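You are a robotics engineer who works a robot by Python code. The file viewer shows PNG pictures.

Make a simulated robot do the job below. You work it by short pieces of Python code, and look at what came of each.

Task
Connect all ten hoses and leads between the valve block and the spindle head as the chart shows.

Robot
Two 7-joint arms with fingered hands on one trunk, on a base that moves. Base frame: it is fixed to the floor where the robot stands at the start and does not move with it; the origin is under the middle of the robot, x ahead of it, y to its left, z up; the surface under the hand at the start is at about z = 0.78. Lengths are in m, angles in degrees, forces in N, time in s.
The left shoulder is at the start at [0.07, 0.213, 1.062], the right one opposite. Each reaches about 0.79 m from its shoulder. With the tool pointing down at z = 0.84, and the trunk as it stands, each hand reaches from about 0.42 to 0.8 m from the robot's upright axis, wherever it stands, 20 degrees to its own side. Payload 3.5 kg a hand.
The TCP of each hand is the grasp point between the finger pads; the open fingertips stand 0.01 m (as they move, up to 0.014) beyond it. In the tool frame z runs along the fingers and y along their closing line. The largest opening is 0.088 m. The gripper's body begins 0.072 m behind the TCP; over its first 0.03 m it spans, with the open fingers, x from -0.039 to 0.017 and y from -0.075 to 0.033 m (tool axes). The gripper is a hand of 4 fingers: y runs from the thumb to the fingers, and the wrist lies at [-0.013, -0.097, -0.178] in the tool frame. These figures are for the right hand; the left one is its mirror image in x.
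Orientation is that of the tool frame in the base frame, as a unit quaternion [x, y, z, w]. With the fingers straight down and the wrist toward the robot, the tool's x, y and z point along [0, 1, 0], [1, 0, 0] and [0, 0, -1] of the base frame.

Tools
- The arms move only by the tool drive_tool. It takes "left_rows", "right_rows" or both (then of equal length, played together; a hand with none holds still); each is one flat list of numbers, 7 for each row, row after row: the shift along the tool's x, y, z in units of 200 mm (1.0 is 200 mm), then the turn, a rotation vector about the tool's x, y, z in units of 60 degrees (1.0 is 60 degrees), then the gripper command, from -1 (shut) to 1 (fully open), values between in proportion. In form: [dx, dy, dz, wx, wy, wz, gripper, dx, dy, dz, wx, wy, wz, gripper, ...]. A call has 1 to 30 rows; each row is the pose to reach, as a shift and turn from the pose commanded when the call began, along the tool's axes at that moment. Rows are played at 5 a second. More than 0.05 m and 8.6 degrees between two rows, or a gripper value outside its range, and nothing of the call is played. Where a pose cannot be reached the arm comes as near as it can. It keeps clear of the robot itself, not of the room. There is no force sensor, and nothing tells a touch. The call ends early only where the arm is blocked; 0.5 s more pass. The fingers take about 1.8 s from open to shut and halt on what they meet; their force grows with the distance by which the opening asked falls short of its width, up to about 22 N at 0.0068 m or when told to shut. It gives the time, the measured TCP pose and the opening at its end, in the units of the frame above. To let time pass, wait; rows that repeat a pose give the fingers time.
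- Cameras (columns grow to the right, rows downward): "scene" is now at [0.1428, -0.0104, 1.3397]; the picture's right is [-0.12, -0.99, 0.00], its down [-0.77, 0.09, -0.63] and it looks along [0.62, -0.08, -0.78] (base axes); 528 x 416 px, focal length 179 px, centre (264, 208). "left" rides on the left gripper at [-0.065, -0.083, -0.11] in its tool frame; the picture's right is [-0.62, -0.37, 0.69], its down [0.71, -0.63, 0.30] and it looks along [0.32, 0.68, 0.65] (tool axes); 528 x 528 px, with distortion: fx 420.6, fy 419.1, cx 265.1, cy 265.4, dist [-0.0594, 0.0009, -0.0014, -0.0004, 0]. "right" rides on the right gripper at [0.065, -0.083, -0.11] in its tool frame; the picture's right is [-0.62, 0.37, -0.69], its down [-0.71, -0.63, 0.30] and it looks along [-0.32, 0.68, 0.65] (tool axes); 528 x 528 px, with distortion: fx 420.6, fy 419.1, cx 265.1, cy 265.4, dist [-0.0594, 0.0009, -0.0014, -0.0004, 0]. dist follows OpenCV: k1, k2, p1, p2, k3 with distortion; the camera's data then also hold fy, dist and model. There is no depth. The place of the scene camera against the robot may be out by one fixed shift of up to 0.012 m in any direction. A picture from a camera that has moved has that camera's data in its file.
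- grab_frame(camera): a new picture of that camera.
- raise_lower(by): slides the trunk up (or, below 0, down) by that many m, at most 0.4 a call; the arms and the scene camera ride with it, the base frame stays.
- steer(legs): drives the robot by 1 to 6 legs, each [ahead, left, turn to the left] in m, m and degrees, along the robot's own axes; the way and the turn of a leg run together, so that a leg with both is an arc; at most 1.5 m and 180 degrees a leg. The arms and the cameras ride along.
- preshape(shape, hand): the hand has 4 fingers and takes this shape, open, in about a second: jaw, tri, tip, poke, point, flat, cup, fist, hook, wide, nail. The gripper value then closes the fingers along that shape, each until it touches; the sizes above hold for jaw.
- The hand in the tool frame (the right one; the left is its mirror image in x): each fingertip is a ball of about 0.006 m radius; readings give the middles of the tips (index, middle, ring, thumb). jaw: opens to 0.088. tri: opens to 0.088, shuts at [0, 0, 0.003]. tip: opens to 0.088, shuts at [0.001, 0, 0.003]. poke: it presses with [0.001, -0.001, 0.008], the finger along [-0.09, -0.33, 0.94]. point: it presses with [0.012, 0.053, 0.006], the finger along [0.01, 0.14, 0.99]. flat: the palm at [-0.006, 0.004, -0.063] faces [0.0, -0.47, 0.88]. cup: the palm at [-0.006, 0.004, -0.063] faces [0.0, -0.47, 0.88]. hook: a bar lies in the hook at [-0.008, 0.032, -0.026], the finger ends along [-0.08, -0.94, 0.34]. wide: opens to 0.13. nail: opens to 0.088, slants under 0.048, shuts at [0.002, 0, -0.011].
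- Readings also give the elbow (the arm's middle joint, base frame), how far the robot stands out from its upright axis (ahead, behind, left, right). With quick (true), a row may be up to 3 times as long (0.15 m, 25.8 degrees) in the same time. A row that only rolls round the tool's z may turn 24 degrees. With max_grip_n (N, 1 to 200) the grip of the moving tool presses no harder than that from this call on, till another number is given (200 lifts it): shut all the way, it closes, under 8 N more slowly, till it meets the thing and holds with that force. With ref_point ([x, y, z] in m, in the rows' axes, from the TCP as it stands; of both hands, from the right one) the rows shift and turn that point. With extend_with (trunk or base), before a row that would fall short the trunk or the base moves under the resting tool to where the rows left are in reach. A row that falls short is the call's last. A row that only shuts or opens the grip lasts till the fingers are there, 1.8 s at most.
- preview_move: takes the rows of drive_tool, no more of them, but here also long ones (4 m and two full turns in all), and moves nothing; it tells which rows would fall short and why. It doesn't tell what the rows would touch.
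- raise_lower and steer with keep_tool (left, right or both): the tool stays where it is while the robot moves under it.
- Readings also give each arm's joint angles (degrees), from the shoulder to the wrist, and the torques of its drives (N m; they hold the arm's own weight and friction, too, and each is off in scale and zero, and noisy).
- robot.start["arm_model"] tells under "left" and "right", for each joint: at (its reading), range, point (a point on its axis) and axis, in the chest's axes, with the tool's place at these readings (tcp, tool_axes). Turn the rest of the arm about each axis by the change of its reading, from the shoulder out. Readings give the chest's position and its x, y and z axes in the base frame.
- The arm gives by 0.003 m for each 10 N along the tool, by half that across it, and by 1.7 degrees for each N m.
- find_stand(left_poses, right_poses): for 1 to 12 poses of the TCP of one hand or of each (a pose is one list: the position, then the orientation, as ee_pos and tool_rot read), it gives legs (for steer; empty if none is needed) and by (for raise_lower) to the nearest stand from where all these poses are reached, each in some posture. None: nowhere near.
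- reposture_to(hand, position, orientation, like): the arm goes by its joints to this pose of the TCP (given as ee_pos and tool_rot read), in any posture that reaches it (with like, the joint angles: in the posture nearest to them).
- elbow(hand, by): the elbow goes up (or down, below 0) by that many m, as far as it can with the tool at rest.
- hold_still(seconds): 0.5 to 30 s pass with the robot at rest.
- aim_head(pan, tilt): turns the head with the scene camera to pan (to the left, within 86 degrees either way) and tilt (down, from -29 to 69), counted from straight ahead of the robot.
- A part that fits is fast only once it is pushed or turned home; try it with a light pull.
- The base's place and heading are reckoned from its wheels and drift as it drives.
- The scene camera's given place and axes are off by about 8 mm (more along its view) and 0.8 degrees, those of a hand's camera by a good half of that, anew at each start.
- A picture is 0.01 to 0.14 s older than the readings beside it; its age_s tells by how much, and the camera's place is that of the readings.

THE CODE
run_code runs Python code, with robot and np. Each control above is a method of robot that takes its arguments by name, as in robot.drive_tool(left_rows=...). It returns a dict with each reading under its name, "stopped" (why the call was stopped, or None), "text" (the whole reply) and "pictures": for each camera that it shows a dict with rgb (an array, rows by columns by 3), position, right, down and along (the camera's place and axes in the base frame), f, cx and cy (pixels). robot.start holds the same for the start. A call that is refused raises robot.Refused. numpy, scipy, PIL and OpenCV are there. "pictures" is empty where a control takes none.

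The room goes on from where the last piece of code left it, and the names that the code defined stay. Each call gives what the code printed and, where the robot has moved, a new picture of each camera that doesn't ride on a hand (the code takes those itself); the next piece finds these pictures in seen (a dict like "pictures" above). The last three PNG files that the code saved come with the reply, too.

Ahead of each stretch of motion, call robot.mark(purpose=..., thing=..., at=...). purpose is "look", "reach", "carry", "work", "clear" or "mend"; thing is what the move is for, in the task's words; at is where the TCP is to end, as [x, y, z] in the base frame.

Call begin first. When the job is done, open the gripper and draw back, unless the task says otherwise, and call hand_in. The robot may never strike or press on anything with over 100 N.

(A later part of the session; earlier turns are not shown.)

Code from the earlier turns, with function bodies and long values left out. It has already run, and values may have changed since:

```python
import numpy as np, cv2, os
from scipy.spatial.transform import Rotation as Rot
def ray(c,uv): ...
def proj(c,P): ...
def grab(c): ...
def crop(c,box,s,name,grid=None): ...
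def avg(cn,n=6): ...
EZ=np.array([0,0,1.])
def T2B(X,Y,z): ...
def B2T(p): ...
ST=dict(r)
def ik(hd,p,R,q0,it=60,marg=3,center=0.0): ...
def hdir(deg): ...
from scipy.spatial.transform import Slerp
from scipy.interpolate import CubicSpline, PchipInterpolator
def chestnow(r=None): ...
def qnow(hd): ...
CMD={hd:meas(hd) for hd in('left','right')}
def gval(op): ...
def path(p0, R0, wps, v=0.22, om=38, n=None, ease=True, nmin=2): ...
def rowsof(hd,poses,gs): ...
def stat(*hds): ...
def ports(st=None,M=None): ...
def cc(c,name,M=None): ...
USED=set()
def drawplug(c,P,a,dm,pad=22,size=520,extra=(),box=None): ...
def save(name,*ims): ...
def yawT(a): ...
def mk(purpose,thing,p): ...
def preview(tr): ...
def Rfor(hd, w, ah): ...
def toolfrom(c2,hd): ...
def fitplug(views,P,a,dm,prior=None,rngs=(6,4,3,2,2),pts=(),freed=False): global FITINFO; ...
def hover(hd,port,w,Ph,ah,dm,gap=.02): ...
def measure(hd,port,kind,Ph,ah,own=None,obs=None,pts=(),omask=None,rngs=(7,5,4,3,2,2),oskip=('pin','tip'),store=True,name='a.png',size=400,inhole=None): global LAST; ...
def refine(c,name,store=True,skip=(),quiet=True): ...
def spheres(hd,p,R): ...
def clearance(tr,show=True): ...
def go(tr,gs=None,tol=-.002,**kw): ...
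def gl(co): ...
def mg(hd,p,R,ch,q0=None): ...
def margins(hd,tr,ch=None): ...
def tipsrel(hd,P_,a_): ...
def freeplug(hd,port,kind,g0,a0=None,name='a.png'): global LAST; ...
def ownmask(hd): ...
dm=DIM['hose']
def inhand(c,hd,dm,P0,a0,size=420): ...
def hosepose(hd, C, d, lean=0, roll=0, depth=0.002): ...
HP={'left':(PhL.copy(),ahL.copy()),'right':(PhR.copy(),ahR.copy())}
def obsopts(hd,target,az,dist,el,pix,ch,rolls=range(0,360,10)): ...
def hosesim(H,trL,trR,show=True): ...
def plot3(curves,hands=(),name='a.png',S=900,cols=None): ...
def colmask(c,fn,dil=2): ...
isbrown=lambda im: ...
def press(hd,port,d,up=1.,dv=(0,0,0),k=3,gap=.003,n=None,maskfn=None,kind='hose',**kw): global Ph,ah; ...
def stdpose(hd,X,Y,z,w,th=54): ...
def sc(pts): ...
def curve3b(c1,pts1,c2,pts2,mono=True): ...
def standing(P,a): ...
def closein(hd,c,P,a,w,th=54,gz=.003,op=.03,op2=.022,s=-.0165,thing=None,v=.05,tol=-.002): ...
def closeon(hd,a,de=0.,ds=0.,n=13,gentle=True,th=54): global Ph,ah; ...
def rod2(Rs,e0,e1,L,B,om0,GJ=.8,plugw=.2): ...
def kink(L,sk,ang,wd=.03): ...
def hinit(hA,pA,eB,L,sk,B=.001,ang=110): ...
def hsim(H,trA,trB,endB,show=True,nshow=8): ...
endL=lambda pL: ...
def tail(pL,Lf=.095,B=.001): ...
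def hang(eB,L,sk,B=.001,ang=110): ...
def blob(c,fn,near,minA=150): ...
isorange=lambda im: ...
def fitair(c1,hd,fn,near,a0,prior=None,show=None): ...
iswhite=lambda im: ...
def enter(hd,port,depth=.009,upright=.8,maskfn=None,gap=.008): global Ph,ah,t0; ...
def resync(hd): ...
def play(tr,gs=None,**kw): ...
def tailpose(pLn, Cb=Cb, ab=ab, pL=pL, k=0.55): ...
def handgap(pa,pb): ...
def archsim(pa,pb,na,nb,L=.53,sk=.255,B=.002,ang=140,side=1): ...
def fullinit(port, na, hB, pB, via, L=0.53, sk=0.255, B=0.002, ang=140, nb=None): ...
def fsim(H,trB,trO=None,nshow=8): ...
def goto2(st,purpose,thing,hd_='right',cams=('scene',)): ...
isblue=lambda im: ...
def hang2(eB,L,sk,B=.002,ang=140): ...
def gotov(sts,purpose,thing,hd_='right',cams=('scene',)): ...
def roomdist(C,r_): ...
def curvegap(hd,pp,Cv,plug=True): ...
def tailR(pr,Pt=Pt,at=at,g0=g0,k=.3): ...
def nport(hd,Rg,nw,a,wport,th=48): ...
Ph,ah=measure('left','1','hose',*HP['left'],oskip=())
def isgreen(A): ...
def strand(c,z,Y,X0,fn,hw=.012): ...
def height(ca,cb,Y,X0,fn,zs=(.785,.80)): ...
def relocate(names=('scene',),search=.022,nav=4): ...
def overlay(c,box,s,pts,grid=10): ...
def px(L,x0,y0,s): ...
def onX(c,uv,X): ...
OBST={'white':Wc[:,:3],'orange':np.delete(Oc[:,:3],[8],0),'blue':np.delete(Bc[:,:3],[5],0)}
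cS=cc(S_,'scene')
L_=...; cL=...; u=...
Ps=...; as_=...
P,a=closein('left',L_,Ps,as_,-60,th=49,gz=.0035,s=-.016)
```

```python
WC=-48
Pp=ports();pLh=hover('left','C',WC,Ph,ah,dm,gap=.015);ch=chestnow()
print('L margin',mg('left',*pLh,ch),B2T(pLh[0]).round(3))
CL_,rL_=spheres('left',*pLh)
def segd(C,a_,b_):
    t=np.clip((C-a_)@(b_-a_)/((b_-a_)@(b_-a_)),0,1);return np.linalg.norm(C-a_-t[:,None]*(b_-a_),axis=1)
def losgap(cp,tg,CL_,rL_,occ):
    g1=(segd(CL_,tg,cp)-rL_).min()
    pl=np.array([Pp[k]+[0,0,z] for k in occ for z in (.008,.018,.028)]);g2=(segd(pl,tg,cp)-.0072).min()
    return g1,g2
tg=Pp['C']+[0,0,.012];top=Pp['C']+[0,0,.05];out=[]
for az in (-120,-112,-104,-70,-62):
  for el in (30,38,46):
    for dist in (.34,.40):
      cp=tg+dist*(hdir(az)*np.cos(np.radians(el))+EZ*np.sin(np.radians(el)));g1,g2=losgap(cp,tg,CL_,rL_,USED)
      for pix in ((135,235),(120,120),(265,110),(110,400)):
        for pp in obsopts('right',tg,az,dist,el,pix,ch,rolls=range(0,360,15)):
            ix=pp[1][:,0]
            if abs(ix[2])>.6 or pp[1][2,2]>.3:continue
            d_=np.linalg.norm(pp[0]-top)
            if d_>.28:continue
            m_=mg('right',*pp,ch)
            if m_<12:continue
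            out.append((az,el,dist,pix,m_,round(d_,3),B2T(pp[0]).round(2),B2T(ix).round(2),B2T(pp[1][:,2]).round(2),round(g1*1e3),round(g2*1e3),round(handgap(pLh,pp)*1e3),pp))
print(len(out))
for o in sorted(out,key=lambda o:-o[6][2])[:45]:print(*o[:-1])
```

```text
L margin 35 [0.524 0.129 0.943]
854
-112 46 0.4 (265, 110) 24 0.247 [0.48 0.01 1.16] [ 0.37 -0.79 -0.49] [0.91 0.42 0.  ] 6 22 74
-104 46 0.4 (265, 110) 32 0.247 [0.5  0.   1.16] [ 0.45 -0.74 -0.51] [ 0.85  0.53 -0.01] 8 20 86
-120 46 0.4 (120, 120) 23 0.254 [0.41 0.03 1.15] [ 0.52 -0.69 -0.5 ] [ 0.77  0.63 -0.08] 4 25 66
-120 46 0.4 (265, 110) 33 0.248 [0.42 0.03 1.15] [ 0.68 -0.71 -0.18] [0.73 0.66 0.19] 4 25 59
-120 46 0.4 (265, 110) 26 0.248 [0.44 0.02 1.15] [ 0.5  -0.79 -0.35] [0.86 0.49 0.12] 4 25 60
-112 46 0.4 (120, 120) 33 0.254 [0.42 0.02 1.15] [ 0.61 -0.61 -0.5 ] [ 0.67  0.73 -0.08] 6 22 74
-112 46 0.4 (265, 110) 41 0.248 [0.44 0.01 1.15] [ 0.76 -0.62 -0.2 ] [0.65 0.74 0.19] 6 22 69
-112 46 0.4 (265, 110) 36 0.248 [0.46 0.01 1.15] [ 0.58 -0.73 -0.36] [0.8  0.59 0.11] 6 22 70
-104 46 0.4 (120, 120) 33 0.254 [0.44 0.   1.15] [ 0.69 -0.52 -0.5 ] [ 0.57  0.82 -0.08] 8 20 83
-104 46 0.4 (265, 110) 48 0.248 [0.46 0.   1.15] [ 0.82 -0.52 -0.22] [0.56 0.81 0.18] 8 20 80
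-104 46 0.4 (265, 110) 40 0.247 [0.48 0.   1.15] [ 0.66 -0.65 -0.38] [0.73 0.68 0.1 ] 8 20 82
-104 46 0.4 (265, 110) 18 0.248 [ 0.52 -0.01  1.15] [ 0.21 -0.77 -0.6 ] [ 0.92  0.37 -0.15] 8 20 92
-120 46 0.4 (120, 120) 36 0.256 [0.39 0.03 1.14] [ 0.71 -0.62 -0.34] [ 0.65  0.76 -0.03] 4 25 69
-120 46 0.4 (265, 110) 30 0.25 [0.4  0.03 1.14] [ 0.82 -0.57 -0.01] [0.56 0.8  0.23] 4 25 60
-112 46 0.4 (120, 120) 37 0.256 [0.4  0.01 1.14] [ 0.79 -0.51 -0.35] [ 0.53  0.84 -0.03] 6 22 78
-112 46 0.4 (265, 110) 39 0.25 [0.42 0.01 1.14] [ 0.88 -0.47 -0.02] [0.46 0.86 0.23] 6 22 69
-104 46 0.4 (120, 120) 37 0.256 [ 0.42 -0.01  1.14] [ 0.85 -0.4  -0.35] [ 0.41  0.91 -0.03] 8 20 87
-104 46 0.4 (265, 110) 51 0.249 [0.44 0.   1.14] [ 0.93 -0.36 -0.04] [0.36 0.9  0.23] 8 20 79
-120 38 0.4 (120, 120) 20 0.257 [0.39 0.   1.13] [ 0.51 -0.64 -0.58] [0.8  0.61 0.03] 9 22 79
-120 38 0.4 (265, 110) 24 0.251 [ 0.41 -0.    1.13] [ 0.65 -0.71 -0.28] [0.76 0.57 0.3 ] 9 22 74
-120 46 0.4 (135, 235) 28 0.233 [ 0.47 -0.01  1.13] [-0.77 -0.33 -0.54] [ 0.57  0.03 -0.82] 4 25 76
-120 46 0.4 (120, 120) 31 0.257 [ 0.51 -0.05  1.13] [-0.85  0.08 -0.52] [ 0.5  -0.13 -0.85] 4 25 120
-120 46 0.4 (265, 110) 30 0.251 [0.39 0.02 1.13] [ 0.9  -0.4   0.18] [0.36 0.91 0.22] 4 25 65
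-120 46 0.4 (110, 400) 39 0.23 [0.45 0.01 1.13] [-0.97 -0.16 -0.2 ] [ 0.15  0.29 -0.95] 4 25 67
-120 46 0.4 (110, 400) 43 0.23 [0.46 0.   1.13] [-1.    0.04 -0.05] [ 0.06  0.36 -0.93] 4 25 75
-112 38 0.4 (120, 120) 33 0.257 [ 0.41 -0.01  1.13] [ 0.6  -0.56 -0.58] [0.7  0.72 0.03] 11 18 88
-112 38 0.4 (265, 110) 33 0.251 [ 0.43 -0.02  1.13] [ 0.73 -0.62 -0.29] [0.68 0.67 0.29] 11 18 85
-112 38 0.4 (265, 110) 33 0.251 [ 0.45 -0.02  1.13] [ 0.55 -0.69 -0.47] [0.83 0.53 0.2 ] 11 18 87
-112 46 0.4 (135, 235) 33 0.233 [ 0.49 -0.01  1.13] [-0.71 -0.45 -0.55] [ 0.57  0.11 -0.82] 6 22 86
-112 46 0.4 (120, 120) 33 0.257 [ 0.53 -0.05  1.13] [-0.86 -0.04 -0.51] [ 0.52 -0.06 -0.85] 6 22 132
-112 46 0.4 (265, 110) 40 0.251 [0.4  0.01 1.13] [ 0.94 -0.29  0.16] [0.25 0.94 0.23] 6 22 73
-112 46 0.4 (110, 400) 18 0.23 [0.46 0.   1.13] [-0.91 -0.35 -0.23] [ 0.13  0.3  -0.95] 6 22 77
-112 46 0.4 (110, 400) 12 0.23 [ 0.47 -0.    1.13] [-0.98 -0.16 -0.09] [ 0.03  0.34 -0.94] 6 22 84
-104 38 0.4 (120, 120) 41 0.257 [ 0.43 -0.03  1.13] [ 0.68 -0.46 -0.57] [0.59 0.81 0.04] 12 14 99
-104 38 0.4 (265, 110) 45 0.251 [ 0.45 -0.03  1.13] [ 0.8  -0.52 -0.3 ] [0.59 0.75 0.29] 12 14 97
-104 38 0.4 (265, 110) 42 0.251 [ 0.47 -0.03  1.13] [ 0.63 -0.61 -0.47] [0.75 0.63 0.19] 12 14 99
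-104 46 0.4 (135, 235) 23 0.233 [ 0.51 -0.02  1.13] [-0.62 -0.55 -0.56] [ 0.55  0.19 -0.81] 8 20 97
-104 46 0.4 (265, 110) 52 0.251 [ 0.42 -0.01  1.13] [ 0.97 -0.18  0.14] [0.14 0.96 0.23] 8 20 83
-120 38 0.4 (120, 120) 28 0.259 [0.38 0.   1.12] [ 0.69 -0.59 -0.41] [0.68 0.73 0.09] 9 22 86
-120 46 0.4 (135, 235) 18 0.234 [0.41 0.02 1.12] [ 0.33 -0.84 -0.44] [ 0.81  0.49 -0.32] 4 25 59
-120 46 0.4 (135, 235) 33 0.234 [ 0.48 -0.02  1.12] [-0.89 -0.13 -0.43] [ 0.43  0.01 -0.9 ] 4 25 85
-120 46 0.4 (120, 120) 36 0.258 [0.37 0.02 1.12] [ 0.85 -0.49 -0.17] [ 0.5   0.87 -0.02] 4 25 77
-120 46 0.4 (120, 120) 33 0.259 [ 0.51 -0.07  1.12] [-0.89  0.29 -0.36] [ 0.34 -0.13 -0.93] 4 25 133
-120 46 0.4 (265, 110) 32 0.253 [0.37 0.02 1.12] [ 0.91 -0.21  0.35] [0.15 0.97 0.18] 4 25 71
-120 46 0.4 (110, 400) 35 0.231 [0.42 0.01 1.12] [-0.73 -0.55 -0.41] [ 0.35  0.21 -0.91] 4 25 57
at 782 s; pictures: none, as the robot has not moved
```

```python
cand=[]
for az,el,dist in ((-114,42,.39),(-114,38,.39)):
  for pix in ((110,400),(90,330),(135,300),(70,380)):
    for pp in obsopts('right',tg,az,dist,el,pix,ch,rolls=range(0,360,8)):
        ix=pp[1][:,0]
        if not -.15<ix[2]<.45 or pp[1][2,2]>-.6:continue
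        m_=mg('right',*pp,ch)
        if m_>12:cand.append(pp);print(len(cand)-1,el,pix,m_,round(np.linalg.norm(pp[0]-top),3),B2T(pp[0]).round(2),round(yawT(ix)),ix[2].round(2),B2T(pp[1][:,2]).round(2))
```

```text
0 42 (110, 400) 35 0.222 [ 0.47 -0.01  1.11] -174 -0.12 [ 0.07  0.4  -0.91]
1 42 (110, 400) 37 0.222 [ 0.47 -0.01  1.11] -179 -0.03 [ 0.02  0.44 -0.9 ]
2 42 (110, 400) 40 0.222 [ 0.48 -0.02  1.11] 176 0.06 [-0.02  0.47 -0.88]
3 42 (110, 400) 43 0.222 [ 0.48 -0.02  1.11] 170 0.16 [-0.05  0.51 -0.86]
4 42 (110, 400) 47 0.223 [ 0.49 -0.03  1.1 ] 165 0.26 [-0.08  0.56 -0.83]
5 42 (110, 400) 50 0.223 [ 0.49 -0.03  1.1 ] 160 0.36 [-0.11  0.6  -0.79]
6 42 (90, 330) 44 0.225 [ 0.49 -0.03  1.11] 174 -0.11 [ 0.14  0.36 -0.92]
7 42 (90, 330) 45 0.226 [ 0.5  -0.03  1.1 ] 169 -0.01 [ 0.08  0.39 -0.92]
8 42 (90, 330) 47 0.226 [ 0.5  -0.04  1.1 ] 163 0.09 [ 0.04  0.42 -0.9 ]
9 42 (90, 330) 49 0.227 [ 0.5  -0.04  1.09] 158 0.2 [-0.01  0.46 -0.89]
10 42 (90, 330) 51 0.228 [ 0.5  -0.05  1.09] 153 0.3 [-0.05  0.5  -0.86]
11 42 (90, 330) 53 0.229 [ 0.5  -0.05  1.08] 147 0.39 [-0.08  0.54 -0.84]
12 42 (135, 300) 41 0.221 [ 0.49 -0.03  1.09] 173 -0.06 [ 0.09  0.27 -0.96]
13 42 (135, 300) 42 0.222 [ 0.49 -0.04  1.09] 168 0.04 [ 0.03  0.3  -0.95]
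14 42 (135, 300) 44 0.223 [ 0.49 -0.04  1.08] 163 0.14 [-0.03  0.34 -0.94]
15 42 (135, 300) 46 0.223 [ 0.49 -0.05  1.08] 157 0.24 [-0.09  0.39 -0.92]
16 42 (135, 300) 48 0.224 [ 0.49 -0.05  1.07] 152 0.34 [-0.13  0.44 -0.89]
17 42 (135, 300) 51 0.225 [ 0.49 -0.06  1.07] 146 0.44 [-0.17  0.49 -0.85]
18 42 (70, 380) 43 0.227 [ 0.49 -0.02  1.12] 176 -0.08 [ 0.1   0.46 -0.88]
19 42 (70, 380) 46 0.227 [ 0.49 -0.02  1.11] 171 0.02 [ 0.06  0.49 -0.87]
20 42 (70, 380) 48 0.228 [ 0.5  -0.03  1.11] 166 0.12 [ 0.03  0.52 -0.85]
21 42 (70, 380) 50 0.229 [ 0.5  -0.03  1.11] 160 0.22 [-0.    0.55 -0.83]
22 42 (70, 380) 53 0.23 [ 0.5  -0.04  1.1 ] 155 0.32 [-0.03  0.59 -0.81]
23 42 (70, 380) 55 0.23 [ 0.51 -0.05  1.1 ] 149 0.42 [-0.05  0.63 -0.78]
24 38 (110, 400) 40 0.224 [ 0.46 -0.02  1.1 ] -177 -0.11 [ 0.07  0.48 -0.88]
25 38 (110, 400) 42 0.224 [ 0.47 -0.03  1.1 ] 178 -0.01 [ 0.03  0.51 -0.86]
26 38 (110, 400) 45 0.224 [ 0.48 -0.03  1.1 ] 174 0.09 [-0.01  0.55 -0.84]
27 38 (110, 400) 49 0.225 [ 0.48 -0.03  1.09] 169 0.19 [-0.05  0.59 -0.81]
28 38 (110, 400) 52 0.225 [ 0.48 -0.04  1.09] 164 0.3 [-0.07  0.63 -0.78]
29 38 (110, 400) 57 0.226 [ 0.49 -0.04  1.09] 159 0.4 [-0.09  0.67 -0.74]
30 38 (90, 330) 50 0.227 [ 0.49 -0.04  1.09] 172 -0.09 [ 0.14  0.43 -0.89]
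31 38 (90, 330) 51 0.228 [ 0.49 -0.04  1.09] 167 0.01 [ 0.09  0.46 -0.88]
32 38 (90, 330) 53 0.229 [ 0.49 -0.05  1.08] 162 0.12 [ 0.05  0.49 -0.87]
33 38 (90, 330) 54 0.229 [ 0.5  -0.06  1.08] 157 0.23 [ 0.    0.53 -0.85]
34 38 (90, 330) 54 0.23 [ 0.5  -0.06  1.07] 152 0.34 [-0.03  0.57 -0.82]
35 38 (90, 330) 55 0.231 [ 0.5  -0.07  1.07] 147 0.44 [-0.06  0.61 -0.79]
36 38 (135, 300) 47 0.223 [ 0.48 -0.04  1.08] 176 -0.15 [ 0.16  0.31 -0.94]
37 38 (135, 300) 48 0.223 [ 0.49 -0.05  1.08] 171 -0.04 [ 0.09  0.34 -0.94]
38 38 (135, 300) 49 0.224 [ 0.49 -0.05  1.07] 166 0.07 [ 0.03  0.38 -0.93]
39 38 (135, 300) 51 0.225 [ 0.49 -0.06  1.07] 162 0.17 [-0.03  0.42 -0.91]
40 38 (135, 300) 52 0.226 [ 0.49 -0.06  1.06] 157 0.28 [-0.08  0.46 -0.88]
41 38 (135, 300) 54 0.226 [ 0.49 -0.06  1.06] 152 0.38 [-0.13  0.51 -0.85]
42 38 (70, 380) 48 0.229 [ 0.48 -0.03  1.1 ] 174 -0.06 [ 0.11  0.52 -0.84]
43 38 (70, 380) 51 0.23 [ 0.49 -0.04  1.1 ] 169 0.04 [ 0.07  0.55 -0.83]
44 38 (70, 380) 54 0.23 [ 0.49 -0.04  1.1 ] 164 0.15 [ 0.04  0.59 -0.81]
45 38 (70, 380) 56 0.231 [ 0.5  -0.05  1.09] 159 0.26 [ 0.01  0.62 -0.79]
46 38 (70, 380) 57 0.232 [ 0.5  -0.05  1.09] 154 0.36 [-0.01  0.65 -0.76]
at 782 s; pictures: none, as the robot has not moved
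```

```python
def cordpose(hd,X,Y,z,yaw,up=0,roll=0):
    d=hdir(yaw)*np.cos(np.radians(up))+EZ*np.sin(np.radians(up));return hosepose(hd,T2B(X,Y,z),d,0,roll,depth=0)
def tailpts(pp,off=-27,r=.095,drop=.2):
    ix=pp[1][:,0];y_=yawT(ix);u_=ix[2];h=hdir(y_+off);a1=pp[0]+ix*.035;a2=pp[0]+h*r*.8+[0,0,-.04+.08*u_];a3=pp[0]+h*r+[0,0,-drop+.1*u_]
    return np.array([pp[0],a1,a2,a3])
def plugpose(hd,X,Y,z,w): return T2B(X,Y,z),Rfor(hd,w,HP[hd][1])
def both(KL,KR,v=.2,om=38,extra=0):
    # two hands through keyframes that belong together
    KL=[CMD['left']]+KL;KR=[CMD['right']]+KR;dt=[]
    for i in range(len(KL)-1):
        dt.append(max(max(np.linalg.norm(K[i+1][0]-K[i][0])/(v[i] if np.ndim(v) else v),np.degrees(Rot.from_matrix(K[i][1].T@K[i+1][1]).magnitude())/om) for K in (KL,KR)))
    t=np.r_[0,np.cumsum(np.maximum(dt,1e-3))];N=int(np.ceil(t[-1]*5))+2+extra
    while True:
        w=np.minimum(1,np.minimum(np.arange(N)+.6,np.arange(N)[::-1]+.6)/min(2.2,N/2.5));s=np.minimum(np.cumsum(w)/w.sum()*t[-1],t[-1]);o=[];ok=True
        for K in (KL,KR):
            PP=PchipInterpolator(t,np.array([k[0] for k in K]))(np.r_[0,s]);RR=Slerp(t,Rot.from_matrix([k[1] for k in K]))(np.r_[0,s])
            ok&=np.linalg.norm(np.diff(PP,axis=0),axis=1).max()<.049 and np.degrees((RR[:-1].inv()*RR[1:]).magnitude()).max()<8.3
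            o.append(list(zip(PP[1:],RR.as_matrix()[1:])))
        if ok:return o
        N+=1
pRo=cand[4]
KL=[plugpose('left',.418,-.09,.87,-60),plugpose('left',.40,-.03,.935,-60),plugpose('left',.395,.07,.957,-56),plugpose('left',.445,.135,.953,-50),pLh]
KR=[cordpose('right',.41,-.11,1.16,120,25,-22),cordpose('right',.39,-.125,1.20,172,28,-25),cordpose('right',.41,-.095,1.17,176,22,-28),cordpose('right',.46,-.055,1.13,170,17,-30),pRo]
trL,trR=both(KL,KR,v=[.15,.18,.18,.14,.11])
clearance({'left':trL,'right':trR});print(margins('left',trL),margins('right',trR),preview({'left':trL,'right':trR}))
print('sep',[round(np.linalg.norm(l[0]+[0,0,.015]-r_[0])*1e3) for l,r_ in zip(trL,trR)])
print('tail',[curvegap('left',l,tailpts(r_),plug=False) for l,r_ in zip(trL,trR)])
for k,Cv in OBST.items():print(k,[curvegap('left',l,Cv,plug=False) for l in trL])
```

```text
rows 26 near: {'l-table': (23, 0), 'l-plugs': (18, 25)}
[20, 23, 25, 26, 26, 26, 25, 25, 24, 24, 26, 25, 23, 21, 18, 15, 12, 11, 11, 13, 15, 14, 7, 1, -99, -99] [17, 18, 19, 21, 24, 27, 31, 35, 37, 38, 38, 37, 37, 30, 20, 19, 21, 23, 28, 32, 36, 39, 42, 44, 45, 46] True
sep [263, 266, 269, 272, 274, 276, 276, 276, 275, 275, 274, 273, 272, 270, 268, 264, 259, 258, 258, 256, 252, 244, 235, 225, 218, 215]
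tail [58, 59, 61, 64, 64, 64, 64, 65, 55, 44, 34, 30, 10, -6, 7, 30, 61, 87, 98, 105, 104, 96, 85, 71, 58, 52]
white [145, 142, 137, 133, 128, 123, 119, 114, 108, 102, 95, 88, 82, 76, 71, 65, 53, 28, 7, -7, -3, 2, -11, -10, -1, -5]
orange [158, 155, 152, 148, 144, 139, 135, 131, 127, 123, 119, 115, 112, 109, 107, 97, 73, 48, 28, 5, -3, 1, -7, -23, -28, -29]
blue [220, 218, 215, 211, 208, 204, 200, 196, 193, 189, 185, 180, 175, 170, 164, 151, 119, 88, 66, 45, 35, 31, 17, 11, 14, 9]
at 782 s; pictures: scene
```

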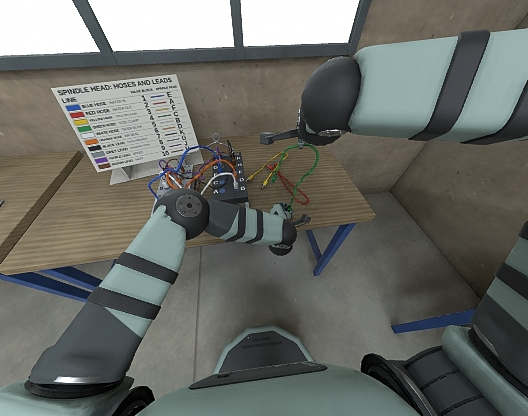

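```python
q=qnow('left');c_,Rc_=ch
for i,(p,R) in enumerate(trL):
    q,e=ik('left',Rc_.T@(p-c_),Rc_.T@R,q,center=.3,marg=1)
    if i%2==1 or i>20:print(i,np.round(q),round(e,4))
print(np.round(ik('left',Rc_.T@(pLh[0]-c_),Rc_.T@pLh[1],qnow('left'),center=.5)[0]))
print([j['range'] for j in robot.start['arm_model']['left']['joints']] if 'joints' in robot.start['arm_model']['left'] else robot.start['arm_model']['left'].keys())
print(robot.preview_move(left_rows=rowsof('left',trL,[-1]*len(trL)))['text'][:900])
```

```text
1 [1. 0. 1. 2. 1. 1. 0.] 0.0
3 [1. 0. 2. 2. 1. 1. 0.] 0.0
5 [1. 0. 2. 2. 1. 1. 0.] 0.0
7 [ 1.  0.  2.  2.  1.  1. -0.] 0.0
9 [ 1.  0.  2.  2.  0.  2. -1.] 0.0
11 [ 1.  0.  2.  2. -0.  2. -1.] 0.0
13 [ 1.  0.  2.  2. -1.  2. -2.] 0.0
15 [ 1.  0.  2.  2. -1.  2. -2.] 0.0
17 [ 1.  0.  2.  2. -1.  2. -2.] 0.0
19 [ 1.  0.  2.  2. -1.  2. -2.] 0.0
21 [ 1.  0.  2.  2. -1.  2. -2.] 0.0001
22 [ 1.  0.  2.  2. -1.  2. -2.] 0.0001
23 [ 1.  0.  3.  2. -1.  2. -2.] 0.0001
24 [ 1.  0.  3.  2. -1.  1. -3.] 0.0012
25 [ 1.  0.  3.  2. -1.  1. -3.] 0.003
[2. 0. 1. 2. 1. 1. 1.]
dict_keys(['at', 'range', 'point', 'axis', 'slides', 'tcp', 'tool_axes'])
every row is in reach
left fingertips at the last pose, as now bent (base frame): [[0.551, -0.036, 0.946], [0.547, -0.026, 0.935], [0.512, 0.014, 0.963], [0.53, -0.039, 0.942]]
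at 782 s; pictures: scene
```

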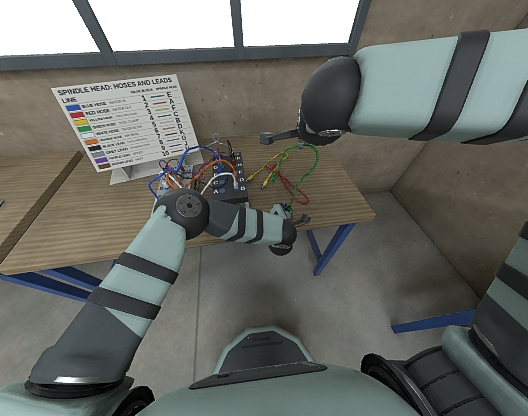

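```python
KL=[plugpose('left',.418,-.09,.87,-60),plugpose('left',.40,-.03,.935,-60),plugpose('left',.405,.095,.957,-56)]
KR=[cordpose('right',.41,-.11,1.165,120,27,-22),cordpose('right',.39,-.125,1.21,172,30,-25),cordpose('right',.425,-.085,1.17,174,22,-28)]
trL,trR=both(KL,KR,v=[.15,.18,.18])
mk('carry','green hose to port C',pLh[0]);go({'left':trL,'right':trR});stat()
L_=grab('left');R_=grab('right');save('a.png',L_['rgb'],R_['rgb'])
```

```text
rows 20 near: {'l-table': (23, 0)}
left T [0.4043 0.0963 0.9567] err mm [-0.7  1.3 -0.3] deg 0.25 open 0.0099 q [127.1, 25.0, 63.9, 127.2, 65.1, 36.1, 63.7] elb [0.19 0.36 1.22]
right T [ 0.4256 -0.0841  1.1682] err mm [ 0.6  0.9 -1.8] deg 0.26 open 0.0 q [120.0, 29.2, 66.1, 44.6, -5.2, -89.8, -46.8] elb [ 0.17 -0.28  1.19]
at 788 s; pictures: scene, a.png
```

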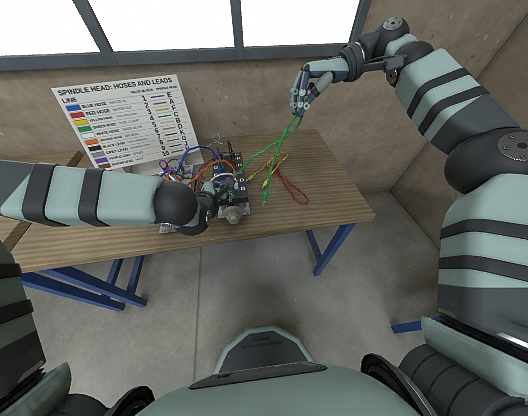

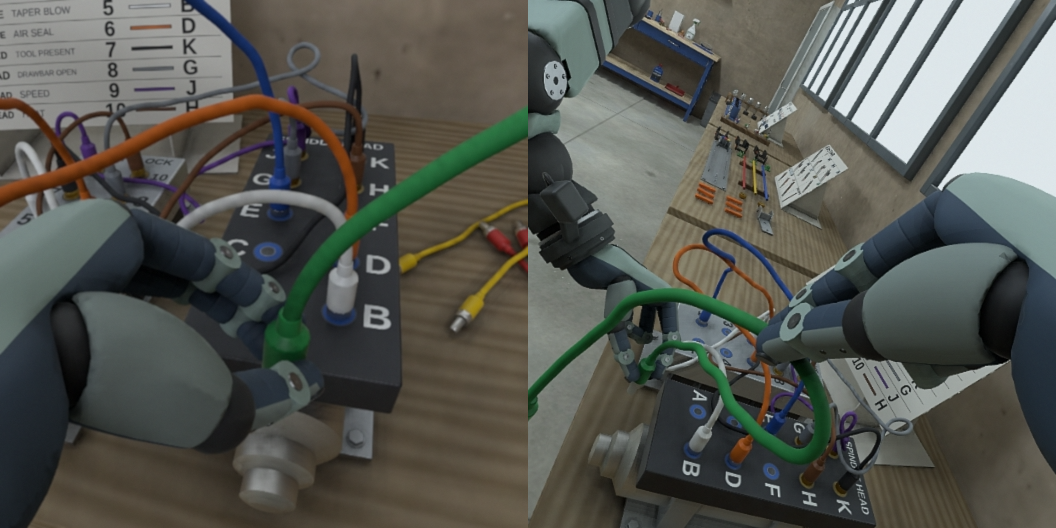

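```python
Ph2,ah2,im=inhand(L_,'left',dm,Ph,ah);tipsrel('left',Ph2,ah2);print(Ph2,ah2)
save('a.png',im,crop(R_,(70,320,190,420),5,None,grid=10))
```

```text
axis at grip [-0.7 -0.   0.1] theta 52.2 [26]
index s -20.2 e 5.8 y 9.9 r 11.5
middle s -10.4 e -2.2 y 10.5 r 10.7
thumb s -15.4 e 1.1 y -10.1 r 10.2
[0.0135 0.0001 0.0111] [0.7904 0.0031 0.6126]
at 788 s; pictures: a.png
```

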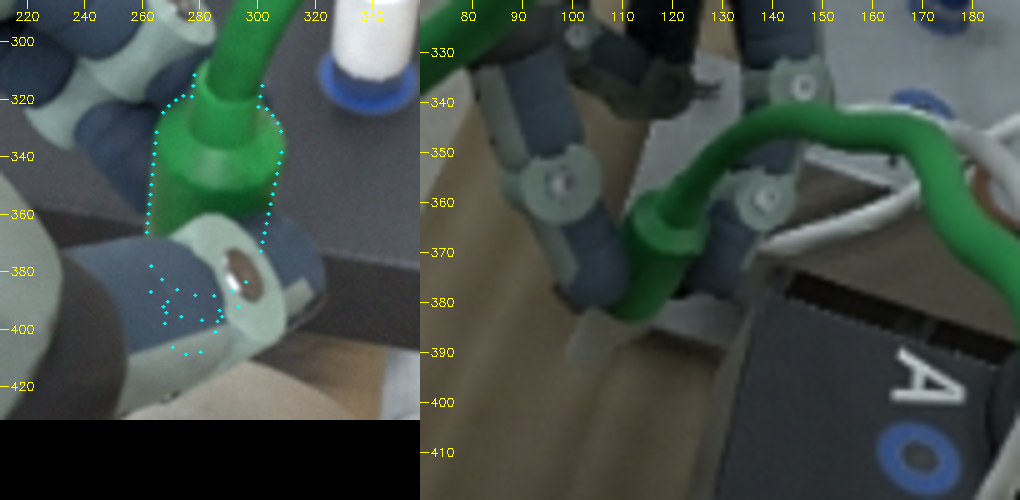

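```python
Ph,ah=(Ph+Ph2)/2,(ah+ah2)/np.linalg.norm(ah+ah2);HP['left']=(Ph.copy(),ah.copy())
pLh=hover('left','C',WC,Ph,ah,dm,gap=.015)
trL,trR=both([plugpose('left',.45,.135,.955,-51),pLh],[cordpose('right',.46,-.055,1.135,170,18,-30),pRo],v=[.13,.10])
mk('carry','green hose to port C',pLh[0]);go({'left':trL,'right':trR});stat()
Ph,ah=measure('left','C','hose',Ph,ah,oskip=())
save('b.png',LAST['own']['rgb'],LAST['obs']['rgb'])
```

```text
rows 9 near: {'l-plugs': (18, 8)}
left T [0.5231 0.1296 0.9422] err mm [-1.5  0.7 -0.9] deg 0.52 open 0.007 q [118.2, 26.7, 59.6, 102.0, 49.6, 35.1, 42.3] elb [0.22 0.37 1.18]
right T [ 0.4877 -0.0258  1.1022] err mm [-0.1 -0.6 -0.3] deg 0.08 open 0.0 q [115.1, 25.9, 61.1, 50.7, -9.7, -66.7, -52.1] elb [ 0.19 -0.27  1.17]
l:C 1.7mm/0.0px r:2,A,C,F 3.0mm/0.2px tip-port T mm [-4.4  1.1 18.7] nut gap 34.1 tilt [-6.5  1.3] in hand [10.  -1.9  7.3] [ 0.813 -0.069  0.578] [5, 24]
at 793 s; pictures: scene, a.png, b.png
```

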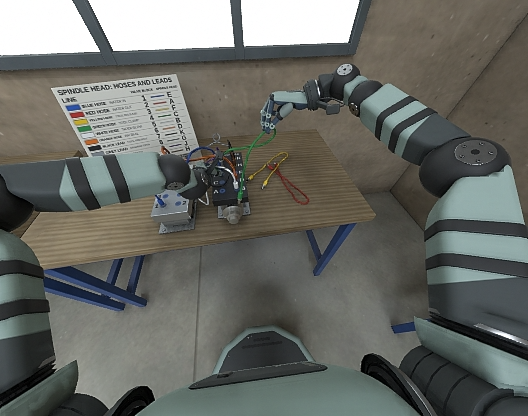

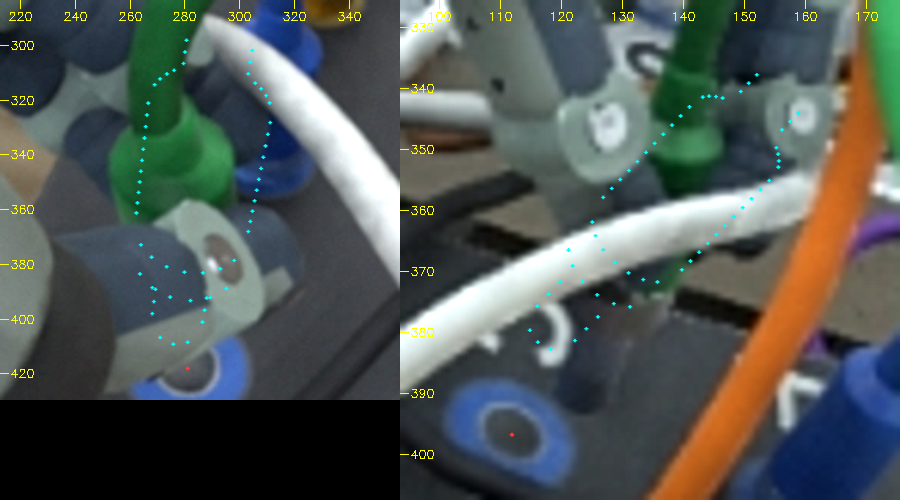

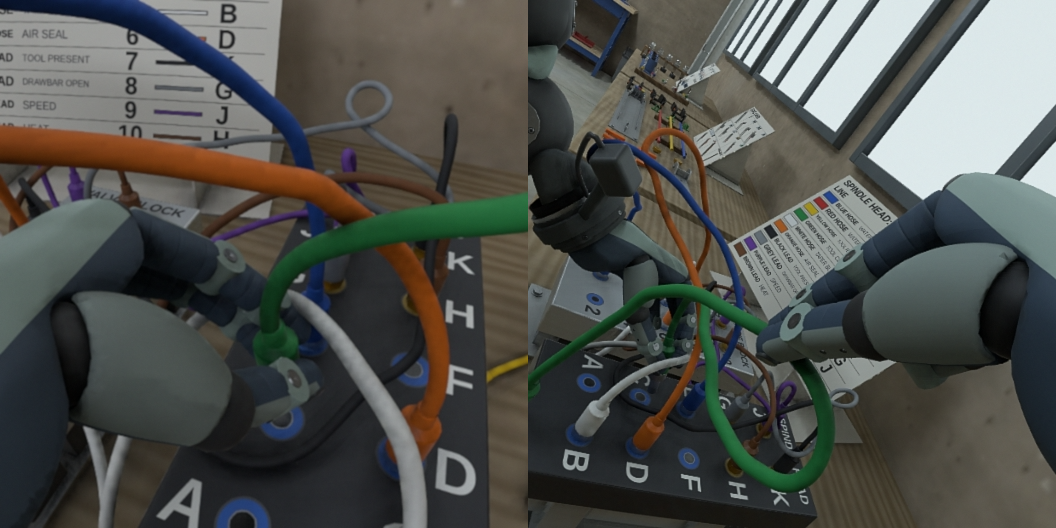

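```python
co,cb=LAST['co'],LAST['cb']
OW=avg('left',2);OB=avg('right',3)
save('a.png',crop(OW,(215,270,345,440),4,None,grid=10),crop(OB,(95,320,175,410),8,None,grid=10)); print(ST['left_fingertips'],ST['left_opening'])
```

```text
[[-0.0062, 0.0063, 0.0027], [0.0071, 0.0102, 0.0028], [0.0218, -0.0024, -0.0547], [0.0007, -0.0101, 0.0026]] 0.007
at 795 s; pictures: a.png
```

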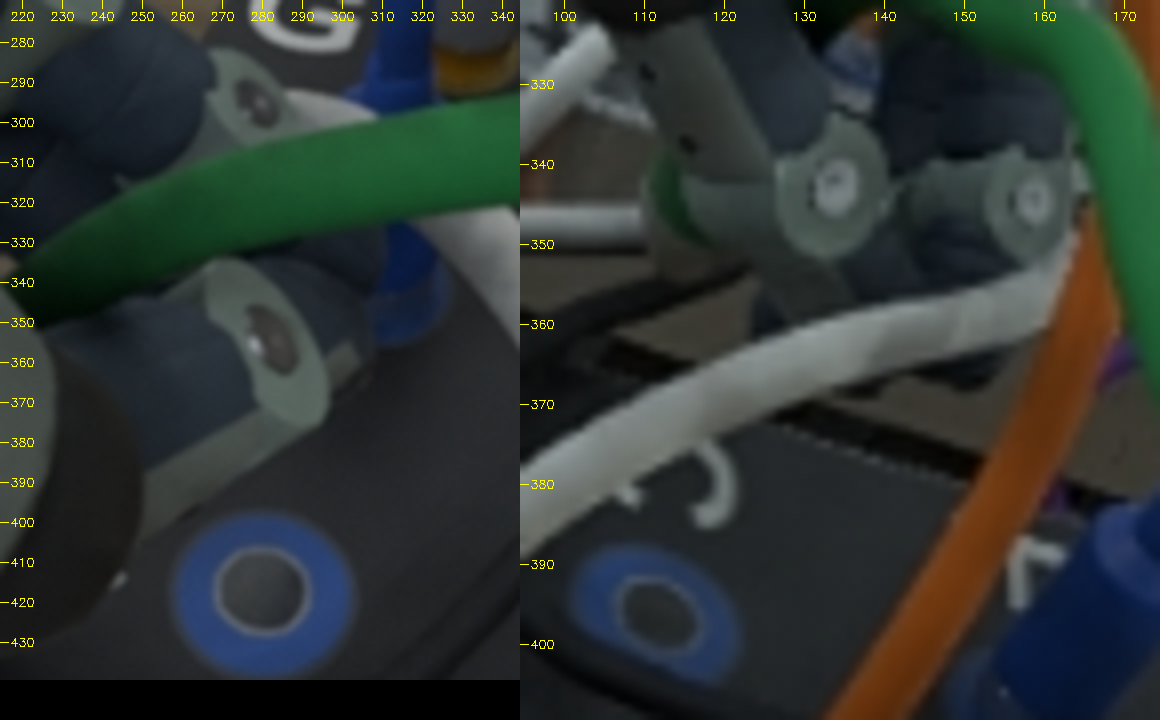

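```python
L_=grab('left');R_=avg('right',3);S_=avg('scene',4)
save('a.png',L_['rgb'],R_['rgb']);save('b.png',crop(R_,(20,240,220,460),4,None,grid=20))
```

```text
at 795 s; pictures: a.png, b.png
```

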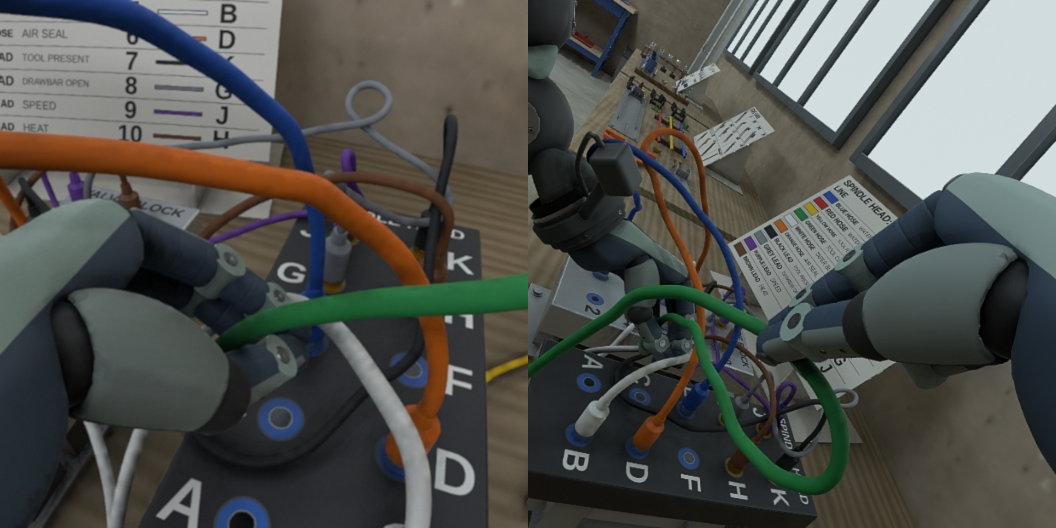

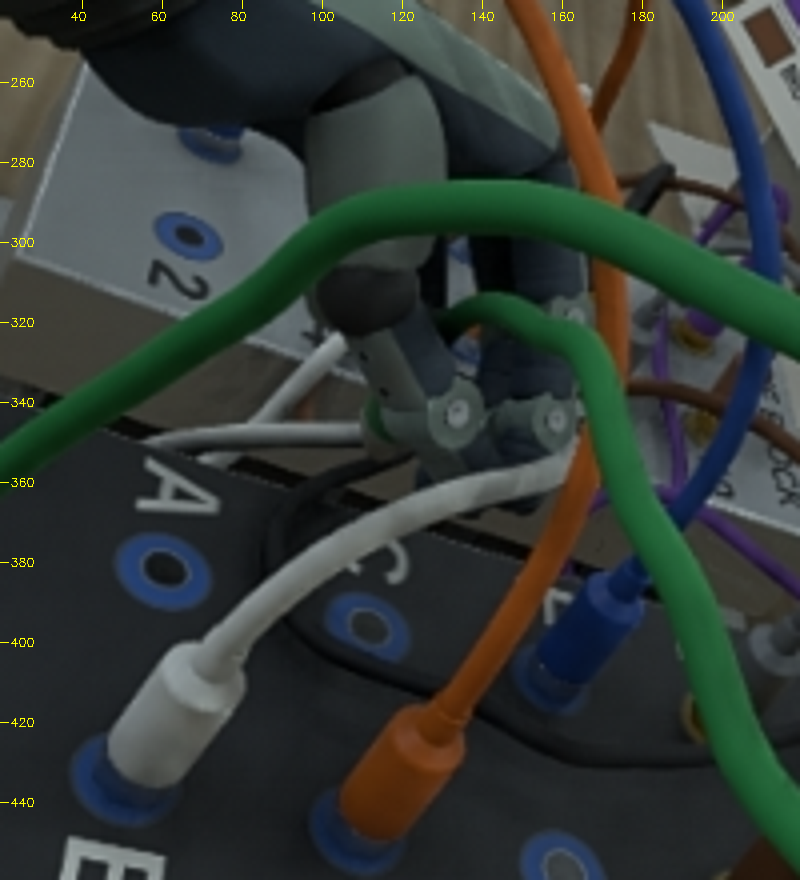

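```python
cL=refine(L_,'left',False);cR=refine(R_,'right',False)
def show3(nm,Cv):print(nm);print(np.array([np.r_[B2T(v[:3]),v[3]] for v in Cv]).round(3))
O2=curve3b(cL,[(430,410),(425,310),(380,245),(310,190),(200,172),(100,157),(3,152)],cR,[(122,430),(132,417),(150,380),(165,345),(170,290),(155,245),(130,200),(118,160),(125,133)]);show3('orange',O2)
B2_=curve3b(cL,[(318,290),(312,190),(285,130),(200,65),(100,22),(3,5)],cR,[(160,395),(178,382),(192,365),(208,320),(207,270),(190,220),(160,185),(115,150),(80,138)]);show3('blue',B2_)
W2=curve3b(cL,[(420,520),(415,450),(380,385),(330,325),(290,297)],cR,[(62,412),(72,402),(90,385),(120,368),(160,357),(170,352)]);show3('white',W2)
G2=curve3b(cL,[(222,340),(270,318),(350,300),(440,295),(525,292)],cR,[(125,322),(140,315),(165,328),(175,360),(195,400),(207,435),(245,480),(290,487)]);show3('green',G2)
print(B2T(cL['position']).round(3),B2T(cR['position']).round(3))
```

```text
l:C 1.6mm/0.0px r:2,A,C,F 3.1mm/0.3px orange
[[0.525 0.078 0.934 0.   ]
 [0.521 0.093 0.983 0.   ]
 [0.514 0.107 1.004 0.   ]
 [0.509 0.123 1.017 0.   ]
 [0.503 0.143 1.02  0.   ]
 [0.497 0.16  1.023 0.   ]
 [0.491 0.178 1.024 0.   ]]
blue
[[0.567 0.127 0.933 0.   ]
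 [0.56  0.133 0.985 0.   ]
 [0.551 0.141 1.009 0.   ]
 [0.541 0.162 1.027 0.   ]
 [0.526 0.178 1.039 0.   ]
 [0.521 0.2   1.042 0.   ]]
white
[[0.485 0.08  0.946 0.   ]
 [0.496 0.086 0.959 0.   ]
 [0.509 0.098 0.962 0.   ]
 [0.528 0.116 0.958 0.   ]
 [0.542 0.133 0.951 0.   ]]
green
[[0.504 0.142 0.968 0.   ]
 [0.503 0.128 0.984 0.   ]
 [0.505 0.11  0.995 0.   ]
 [0.502 0.094 1.005 0.   ]
 [0.499 0.083 1.013 0.   ]]
[0.441 0.107 1.06 ] [ 0.407 -0.137  1.163]
at 795 s; pictures: none, as the robot has not moved
```

```python
for up in (30,40):
  for yaw in (160,175):
    for rl in (-25,-10,0):
        pp=cordpose('right',.52,.115,1.225,yaw,up,rl);print(up,yaw,rl,mg('right',*pp,chestnow()),round(handgap(CMD['left'],pp)*1e3),curvegap('left',CMD['left'],tailpts(pp),plug=False),np.round(proj(dict(cR,**{}),Pp['C'])) if 0 else '')
```

```text
30 160 -25 -99 142 36 
30 160 -10 -99 146 36 
30 160 0 -99 149 36 
30 175 -25 -99 144 27 
30 175 -10 -99 148 27 
30 175 0 -99 152 27 
40 160 -25 -99 142 48 
40 160 -10 -99 146 48 
40 160 0 -99 149 48 
40 175 -25 -99 144 41 
40 175 -10 -99 148 41 
40 175 0 -99 152 41 
at 795 s; pictures: none, as the robot has not moved
```

```python
ch=chestnow()
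for up in (10,25,40):
  for yaw in (110,130,150,170,190):
    print(up,yaw,[mg('right',*cordpose('right',.52,.115,1.2+up*.0006,yaw,up,rl),ch) for rl in (-70,-55,-40,-25)],curvegap('left',CMD['left'],tailpts(cordpose('right',.52,.115,1.2+up*.0006,yaw,up,0)),plug=False))
```

```text
10 110 [40, 38, 33, 23] 34
10 130 [46, 45, 39, 26] 24
10 150 [45, 43, 35, -99] 19
10 170 [33, 24, -99, -99] -10
10 190 [-99, -99, -99, -99] -12
25 110 [38, 39, 36, 28] 60
25 130 [46, 45, 40, 27] 53
25 150 [46, 43, 33, -99] 34
25 170 [36, 14, -99, -99] 13
25 190 [-99, -99, -99, -99] 13
40 110 [37, 39, 39, 33] 87
40 130 [45, 45, 40, 28] 79
40 150 [46, 42, 30, -99] 56
40 170 [38, -99, -99, -99] 41
40 190 [-99, -99, -99, -99] 22
at 795 s; pictures: none, as the robot has not moved
```

```python
pR3=cordpose('right',.515,.105,1.235,140,30,-42)
tr=path(*CMD['right'],[cordpose('right',.49,.03,1.19,152,25,-38),pR3],v=.14)
print(margins('right',tr))
mk('mend','green hose plug',pR3[0]);go({'right':tr});stat()
L_=grab('left');S_=avg('scene',3);save('a.png',L_['rgb'],crop(S_,(150,60,300,230),3.1,None,grid=20))
```

```text
[49, 49, 50, 48, 47, 46, 44, 41, 40]
rows 9 near: {}
left T [0.5234 0.1299 0.9422] err mm [-1.2  1.  -0.9] deg 0.52 open 0.0003 q [118.2, 26.6, 59.6, 102.0, 49.5, 35.1, 42.4] elb [0.22 0.37 1.18]
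right T [0.5149 0.1054 1.2347] err mm [-0.1  0.4 -0.3] deg 0.28 open 0.0 q [127.0, 17.0, 68.3, 60.9, 5.1, -25.9, -25.7] elb [ 0.18 -0.23  1.23]
at 798 s; pictures: scene, a.png
```

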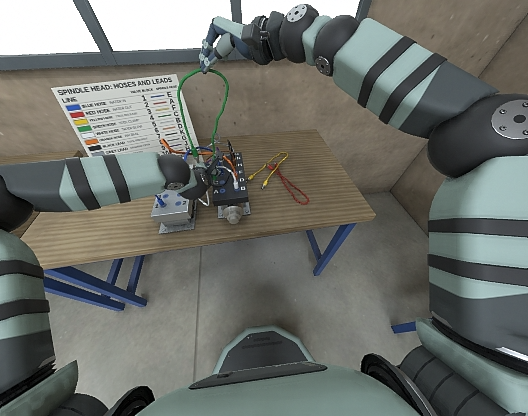

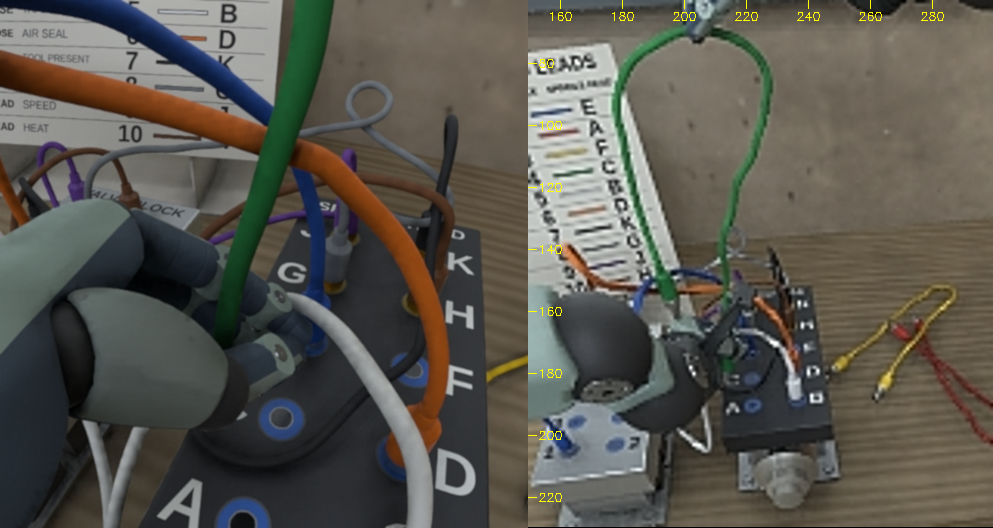

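```python
p0,R0_=CMD['left'];p1=p0-hdir(WC)*.018+[0,0,-.004]
mk('mend','green hose plug',p1)
play({'left':[(p0,R0_)]*2+path(p0,R0_,[(p1,R0_)],n=4)},{'left':[gval(.036)]});stat('left')
import time;time.sleep(1.5)
L_=grab('left');S_=avg('scene',3);save('a.png',L_['rgb'],crop(S_,(180,130,260,220),5.8,None,grid=20))
```

```text
left T [0.5108 0.1413 0.9384] err mm [-1.7 -0.9 -0.7] deg 0.58 open 0.0349 q [119.1, 29.4, 58.8, 106.2, 49.4, 36.6, 42.8] elb [0.21 0.39 1.18]
at 801 s; pictures: scene, a.png
```

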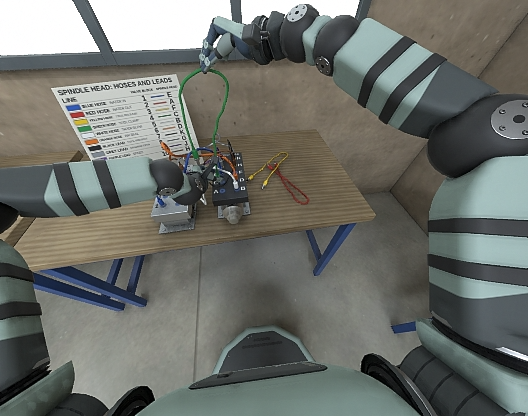

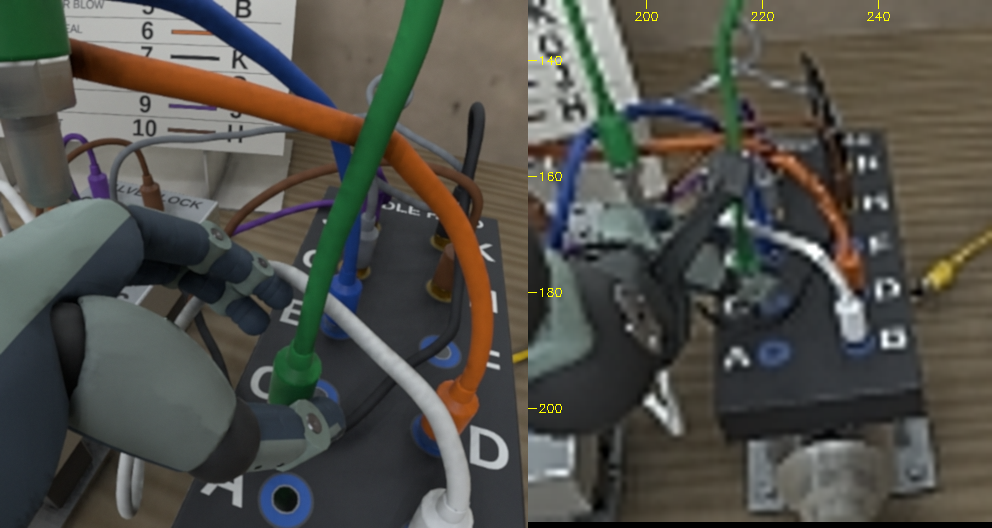

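```python
L_=avg('left',3);cL=refine(L_,'left',False)
u,r_=blob(cL,isgreen,(297,375));print(u,r_)
P,a=fitair(cL,'left',isgreen,u,-EZ)
print('P-C',(B2T(P-Pp['C'])*1e3).round(1),'tilt',np.degrees(B2T(a)[:2]).round(1),'tip-C',(B2T(P+a*dm[0]-Pp['C'])*1e3).round(1),FITINFO)
pt,Rt=toolfrom(cL,'left');tipsrel('left',Rt.T@(P-pt),Rt.T@a)
save('a.png',drawplug(cL,P,a,dm,30,600,extra=[Pp['C']]))
S_=avg('scene',4);cS=cc(S_,'scene');print(proj(cS,P-a*.018),proj(cS,Pp['A']));save('b.png',overlay(cS,(200,160,245,200),14,[P-a*.018,P-a*.028,Pp['A'],Pp['C']],5))
```

```text
l:A,F 0.6mm/0.1px [6.1618 6.104 ] 62.0
P-C [-90.2   8.  143.4] tilt [-0.  0.] tip-C [-90.2   8.  127.9] [0]
index s 96.4 e 55.3 y 83.6 r 100.3
middle s 107.0 e 44.8 y 84.2 r 95.4
thumb s 101.3 e 49.8 y 35.1 r 61.0
Traceback (most recent call last):
  File "code445", line 6, in <module>
    save('a.png',drawplug(cL,P,a,dm,30,600,extra=[Pp['C']]))
                 ~~~~~~~~^^^^^^^^^^^^^^^^^^^^^^^^^^^^^^^^^^
  File "code15", line 66, in drawplug
    s=size/(2*hw);A=crop(c,(x0,y0,x0+2*hw,y0+2*hw),s,None,10 if hw<50 else 20);A=cv2.resize(A,(size,size))
                    ~~~~^^^^^^^^^^^^^^^^^^^^^^^^^^^^^^^^^^^^^^^^^^^^^^^^^^^^^^
  File "code2", line 31, in crop
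    I=Image.fromarray(im).crop((x0,y0,x1,y1)).resize((int((x1-x0)*s),int((y1-y0)*s)),Image.BICUBIC)
      ~~~~~~~~~~~~~~~~~~~~~~~~^^^^^^^^^^^^^^^
PIL.Image.DecompressionBombError: Image size (395339024423208100 pixels) exceeds limit of 178956970 pixels, could be decompression bomb DOS attack.
at 801 s; pictures: none, as the robot has not moved
```

```python
def fitat(c1,hd,u,dist,a0=None,prior=None,rngs=(8,6,4,3,2,2),skip=('pin','tip','nut')):
    a0=-EZ if a0 is None else a0;o,v=ray(c1,u);P0=o+v*dist+a0*.0165
    return fitplug([(c1,ownmask(hd),list(skip))],P0,a0,dm,prior or (lambda P,a:(a-a0)/.12),rngs=rngs)
def report(c1,hd,P,a,port,name='a.png'):
    Q=ports()[port];print('P-Q',(B2T(P-Q)*1e3).round(1),'tilt',np.degrees(B2T(a)[:2]).round(1),'tip-Q',(B2T(P+a*dm[0]-Q)*1e3).round(1),FITINFO)
    pt,Rt=toolfrom(c1,hd);tipsrel(hd,Rt.T@(P-pt),Rt.T@a)
    if name:save(name,drawplug(c1,P,a,dm,30,600,extra=[Q]))
P,a=fitat(cL,'left',(294,382),.148);report(cL,'left',P,a,'C')
S_=avg('scene',4);cS=cc(S_,'scene');save('b.png',overlay(cS,(200,160,245,200),14,[P-a*.018,P-a*.028,Pp['A'],Pp['C']],5))
```

```text
P-Q [-25.    7.1  27.8] tilt [-2.2  4.3] tip-Q [-25.6   8.3  12.3] [31]
index s -19.3 e 9.5 y 36.2 r 37.4
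middle s -7.9 e -0.2 y 36.5 r 36.5
thumb s -15.0 e 4.5 y -12.5 r 13.2
at 801 s; pictures: a.png, b.png
```

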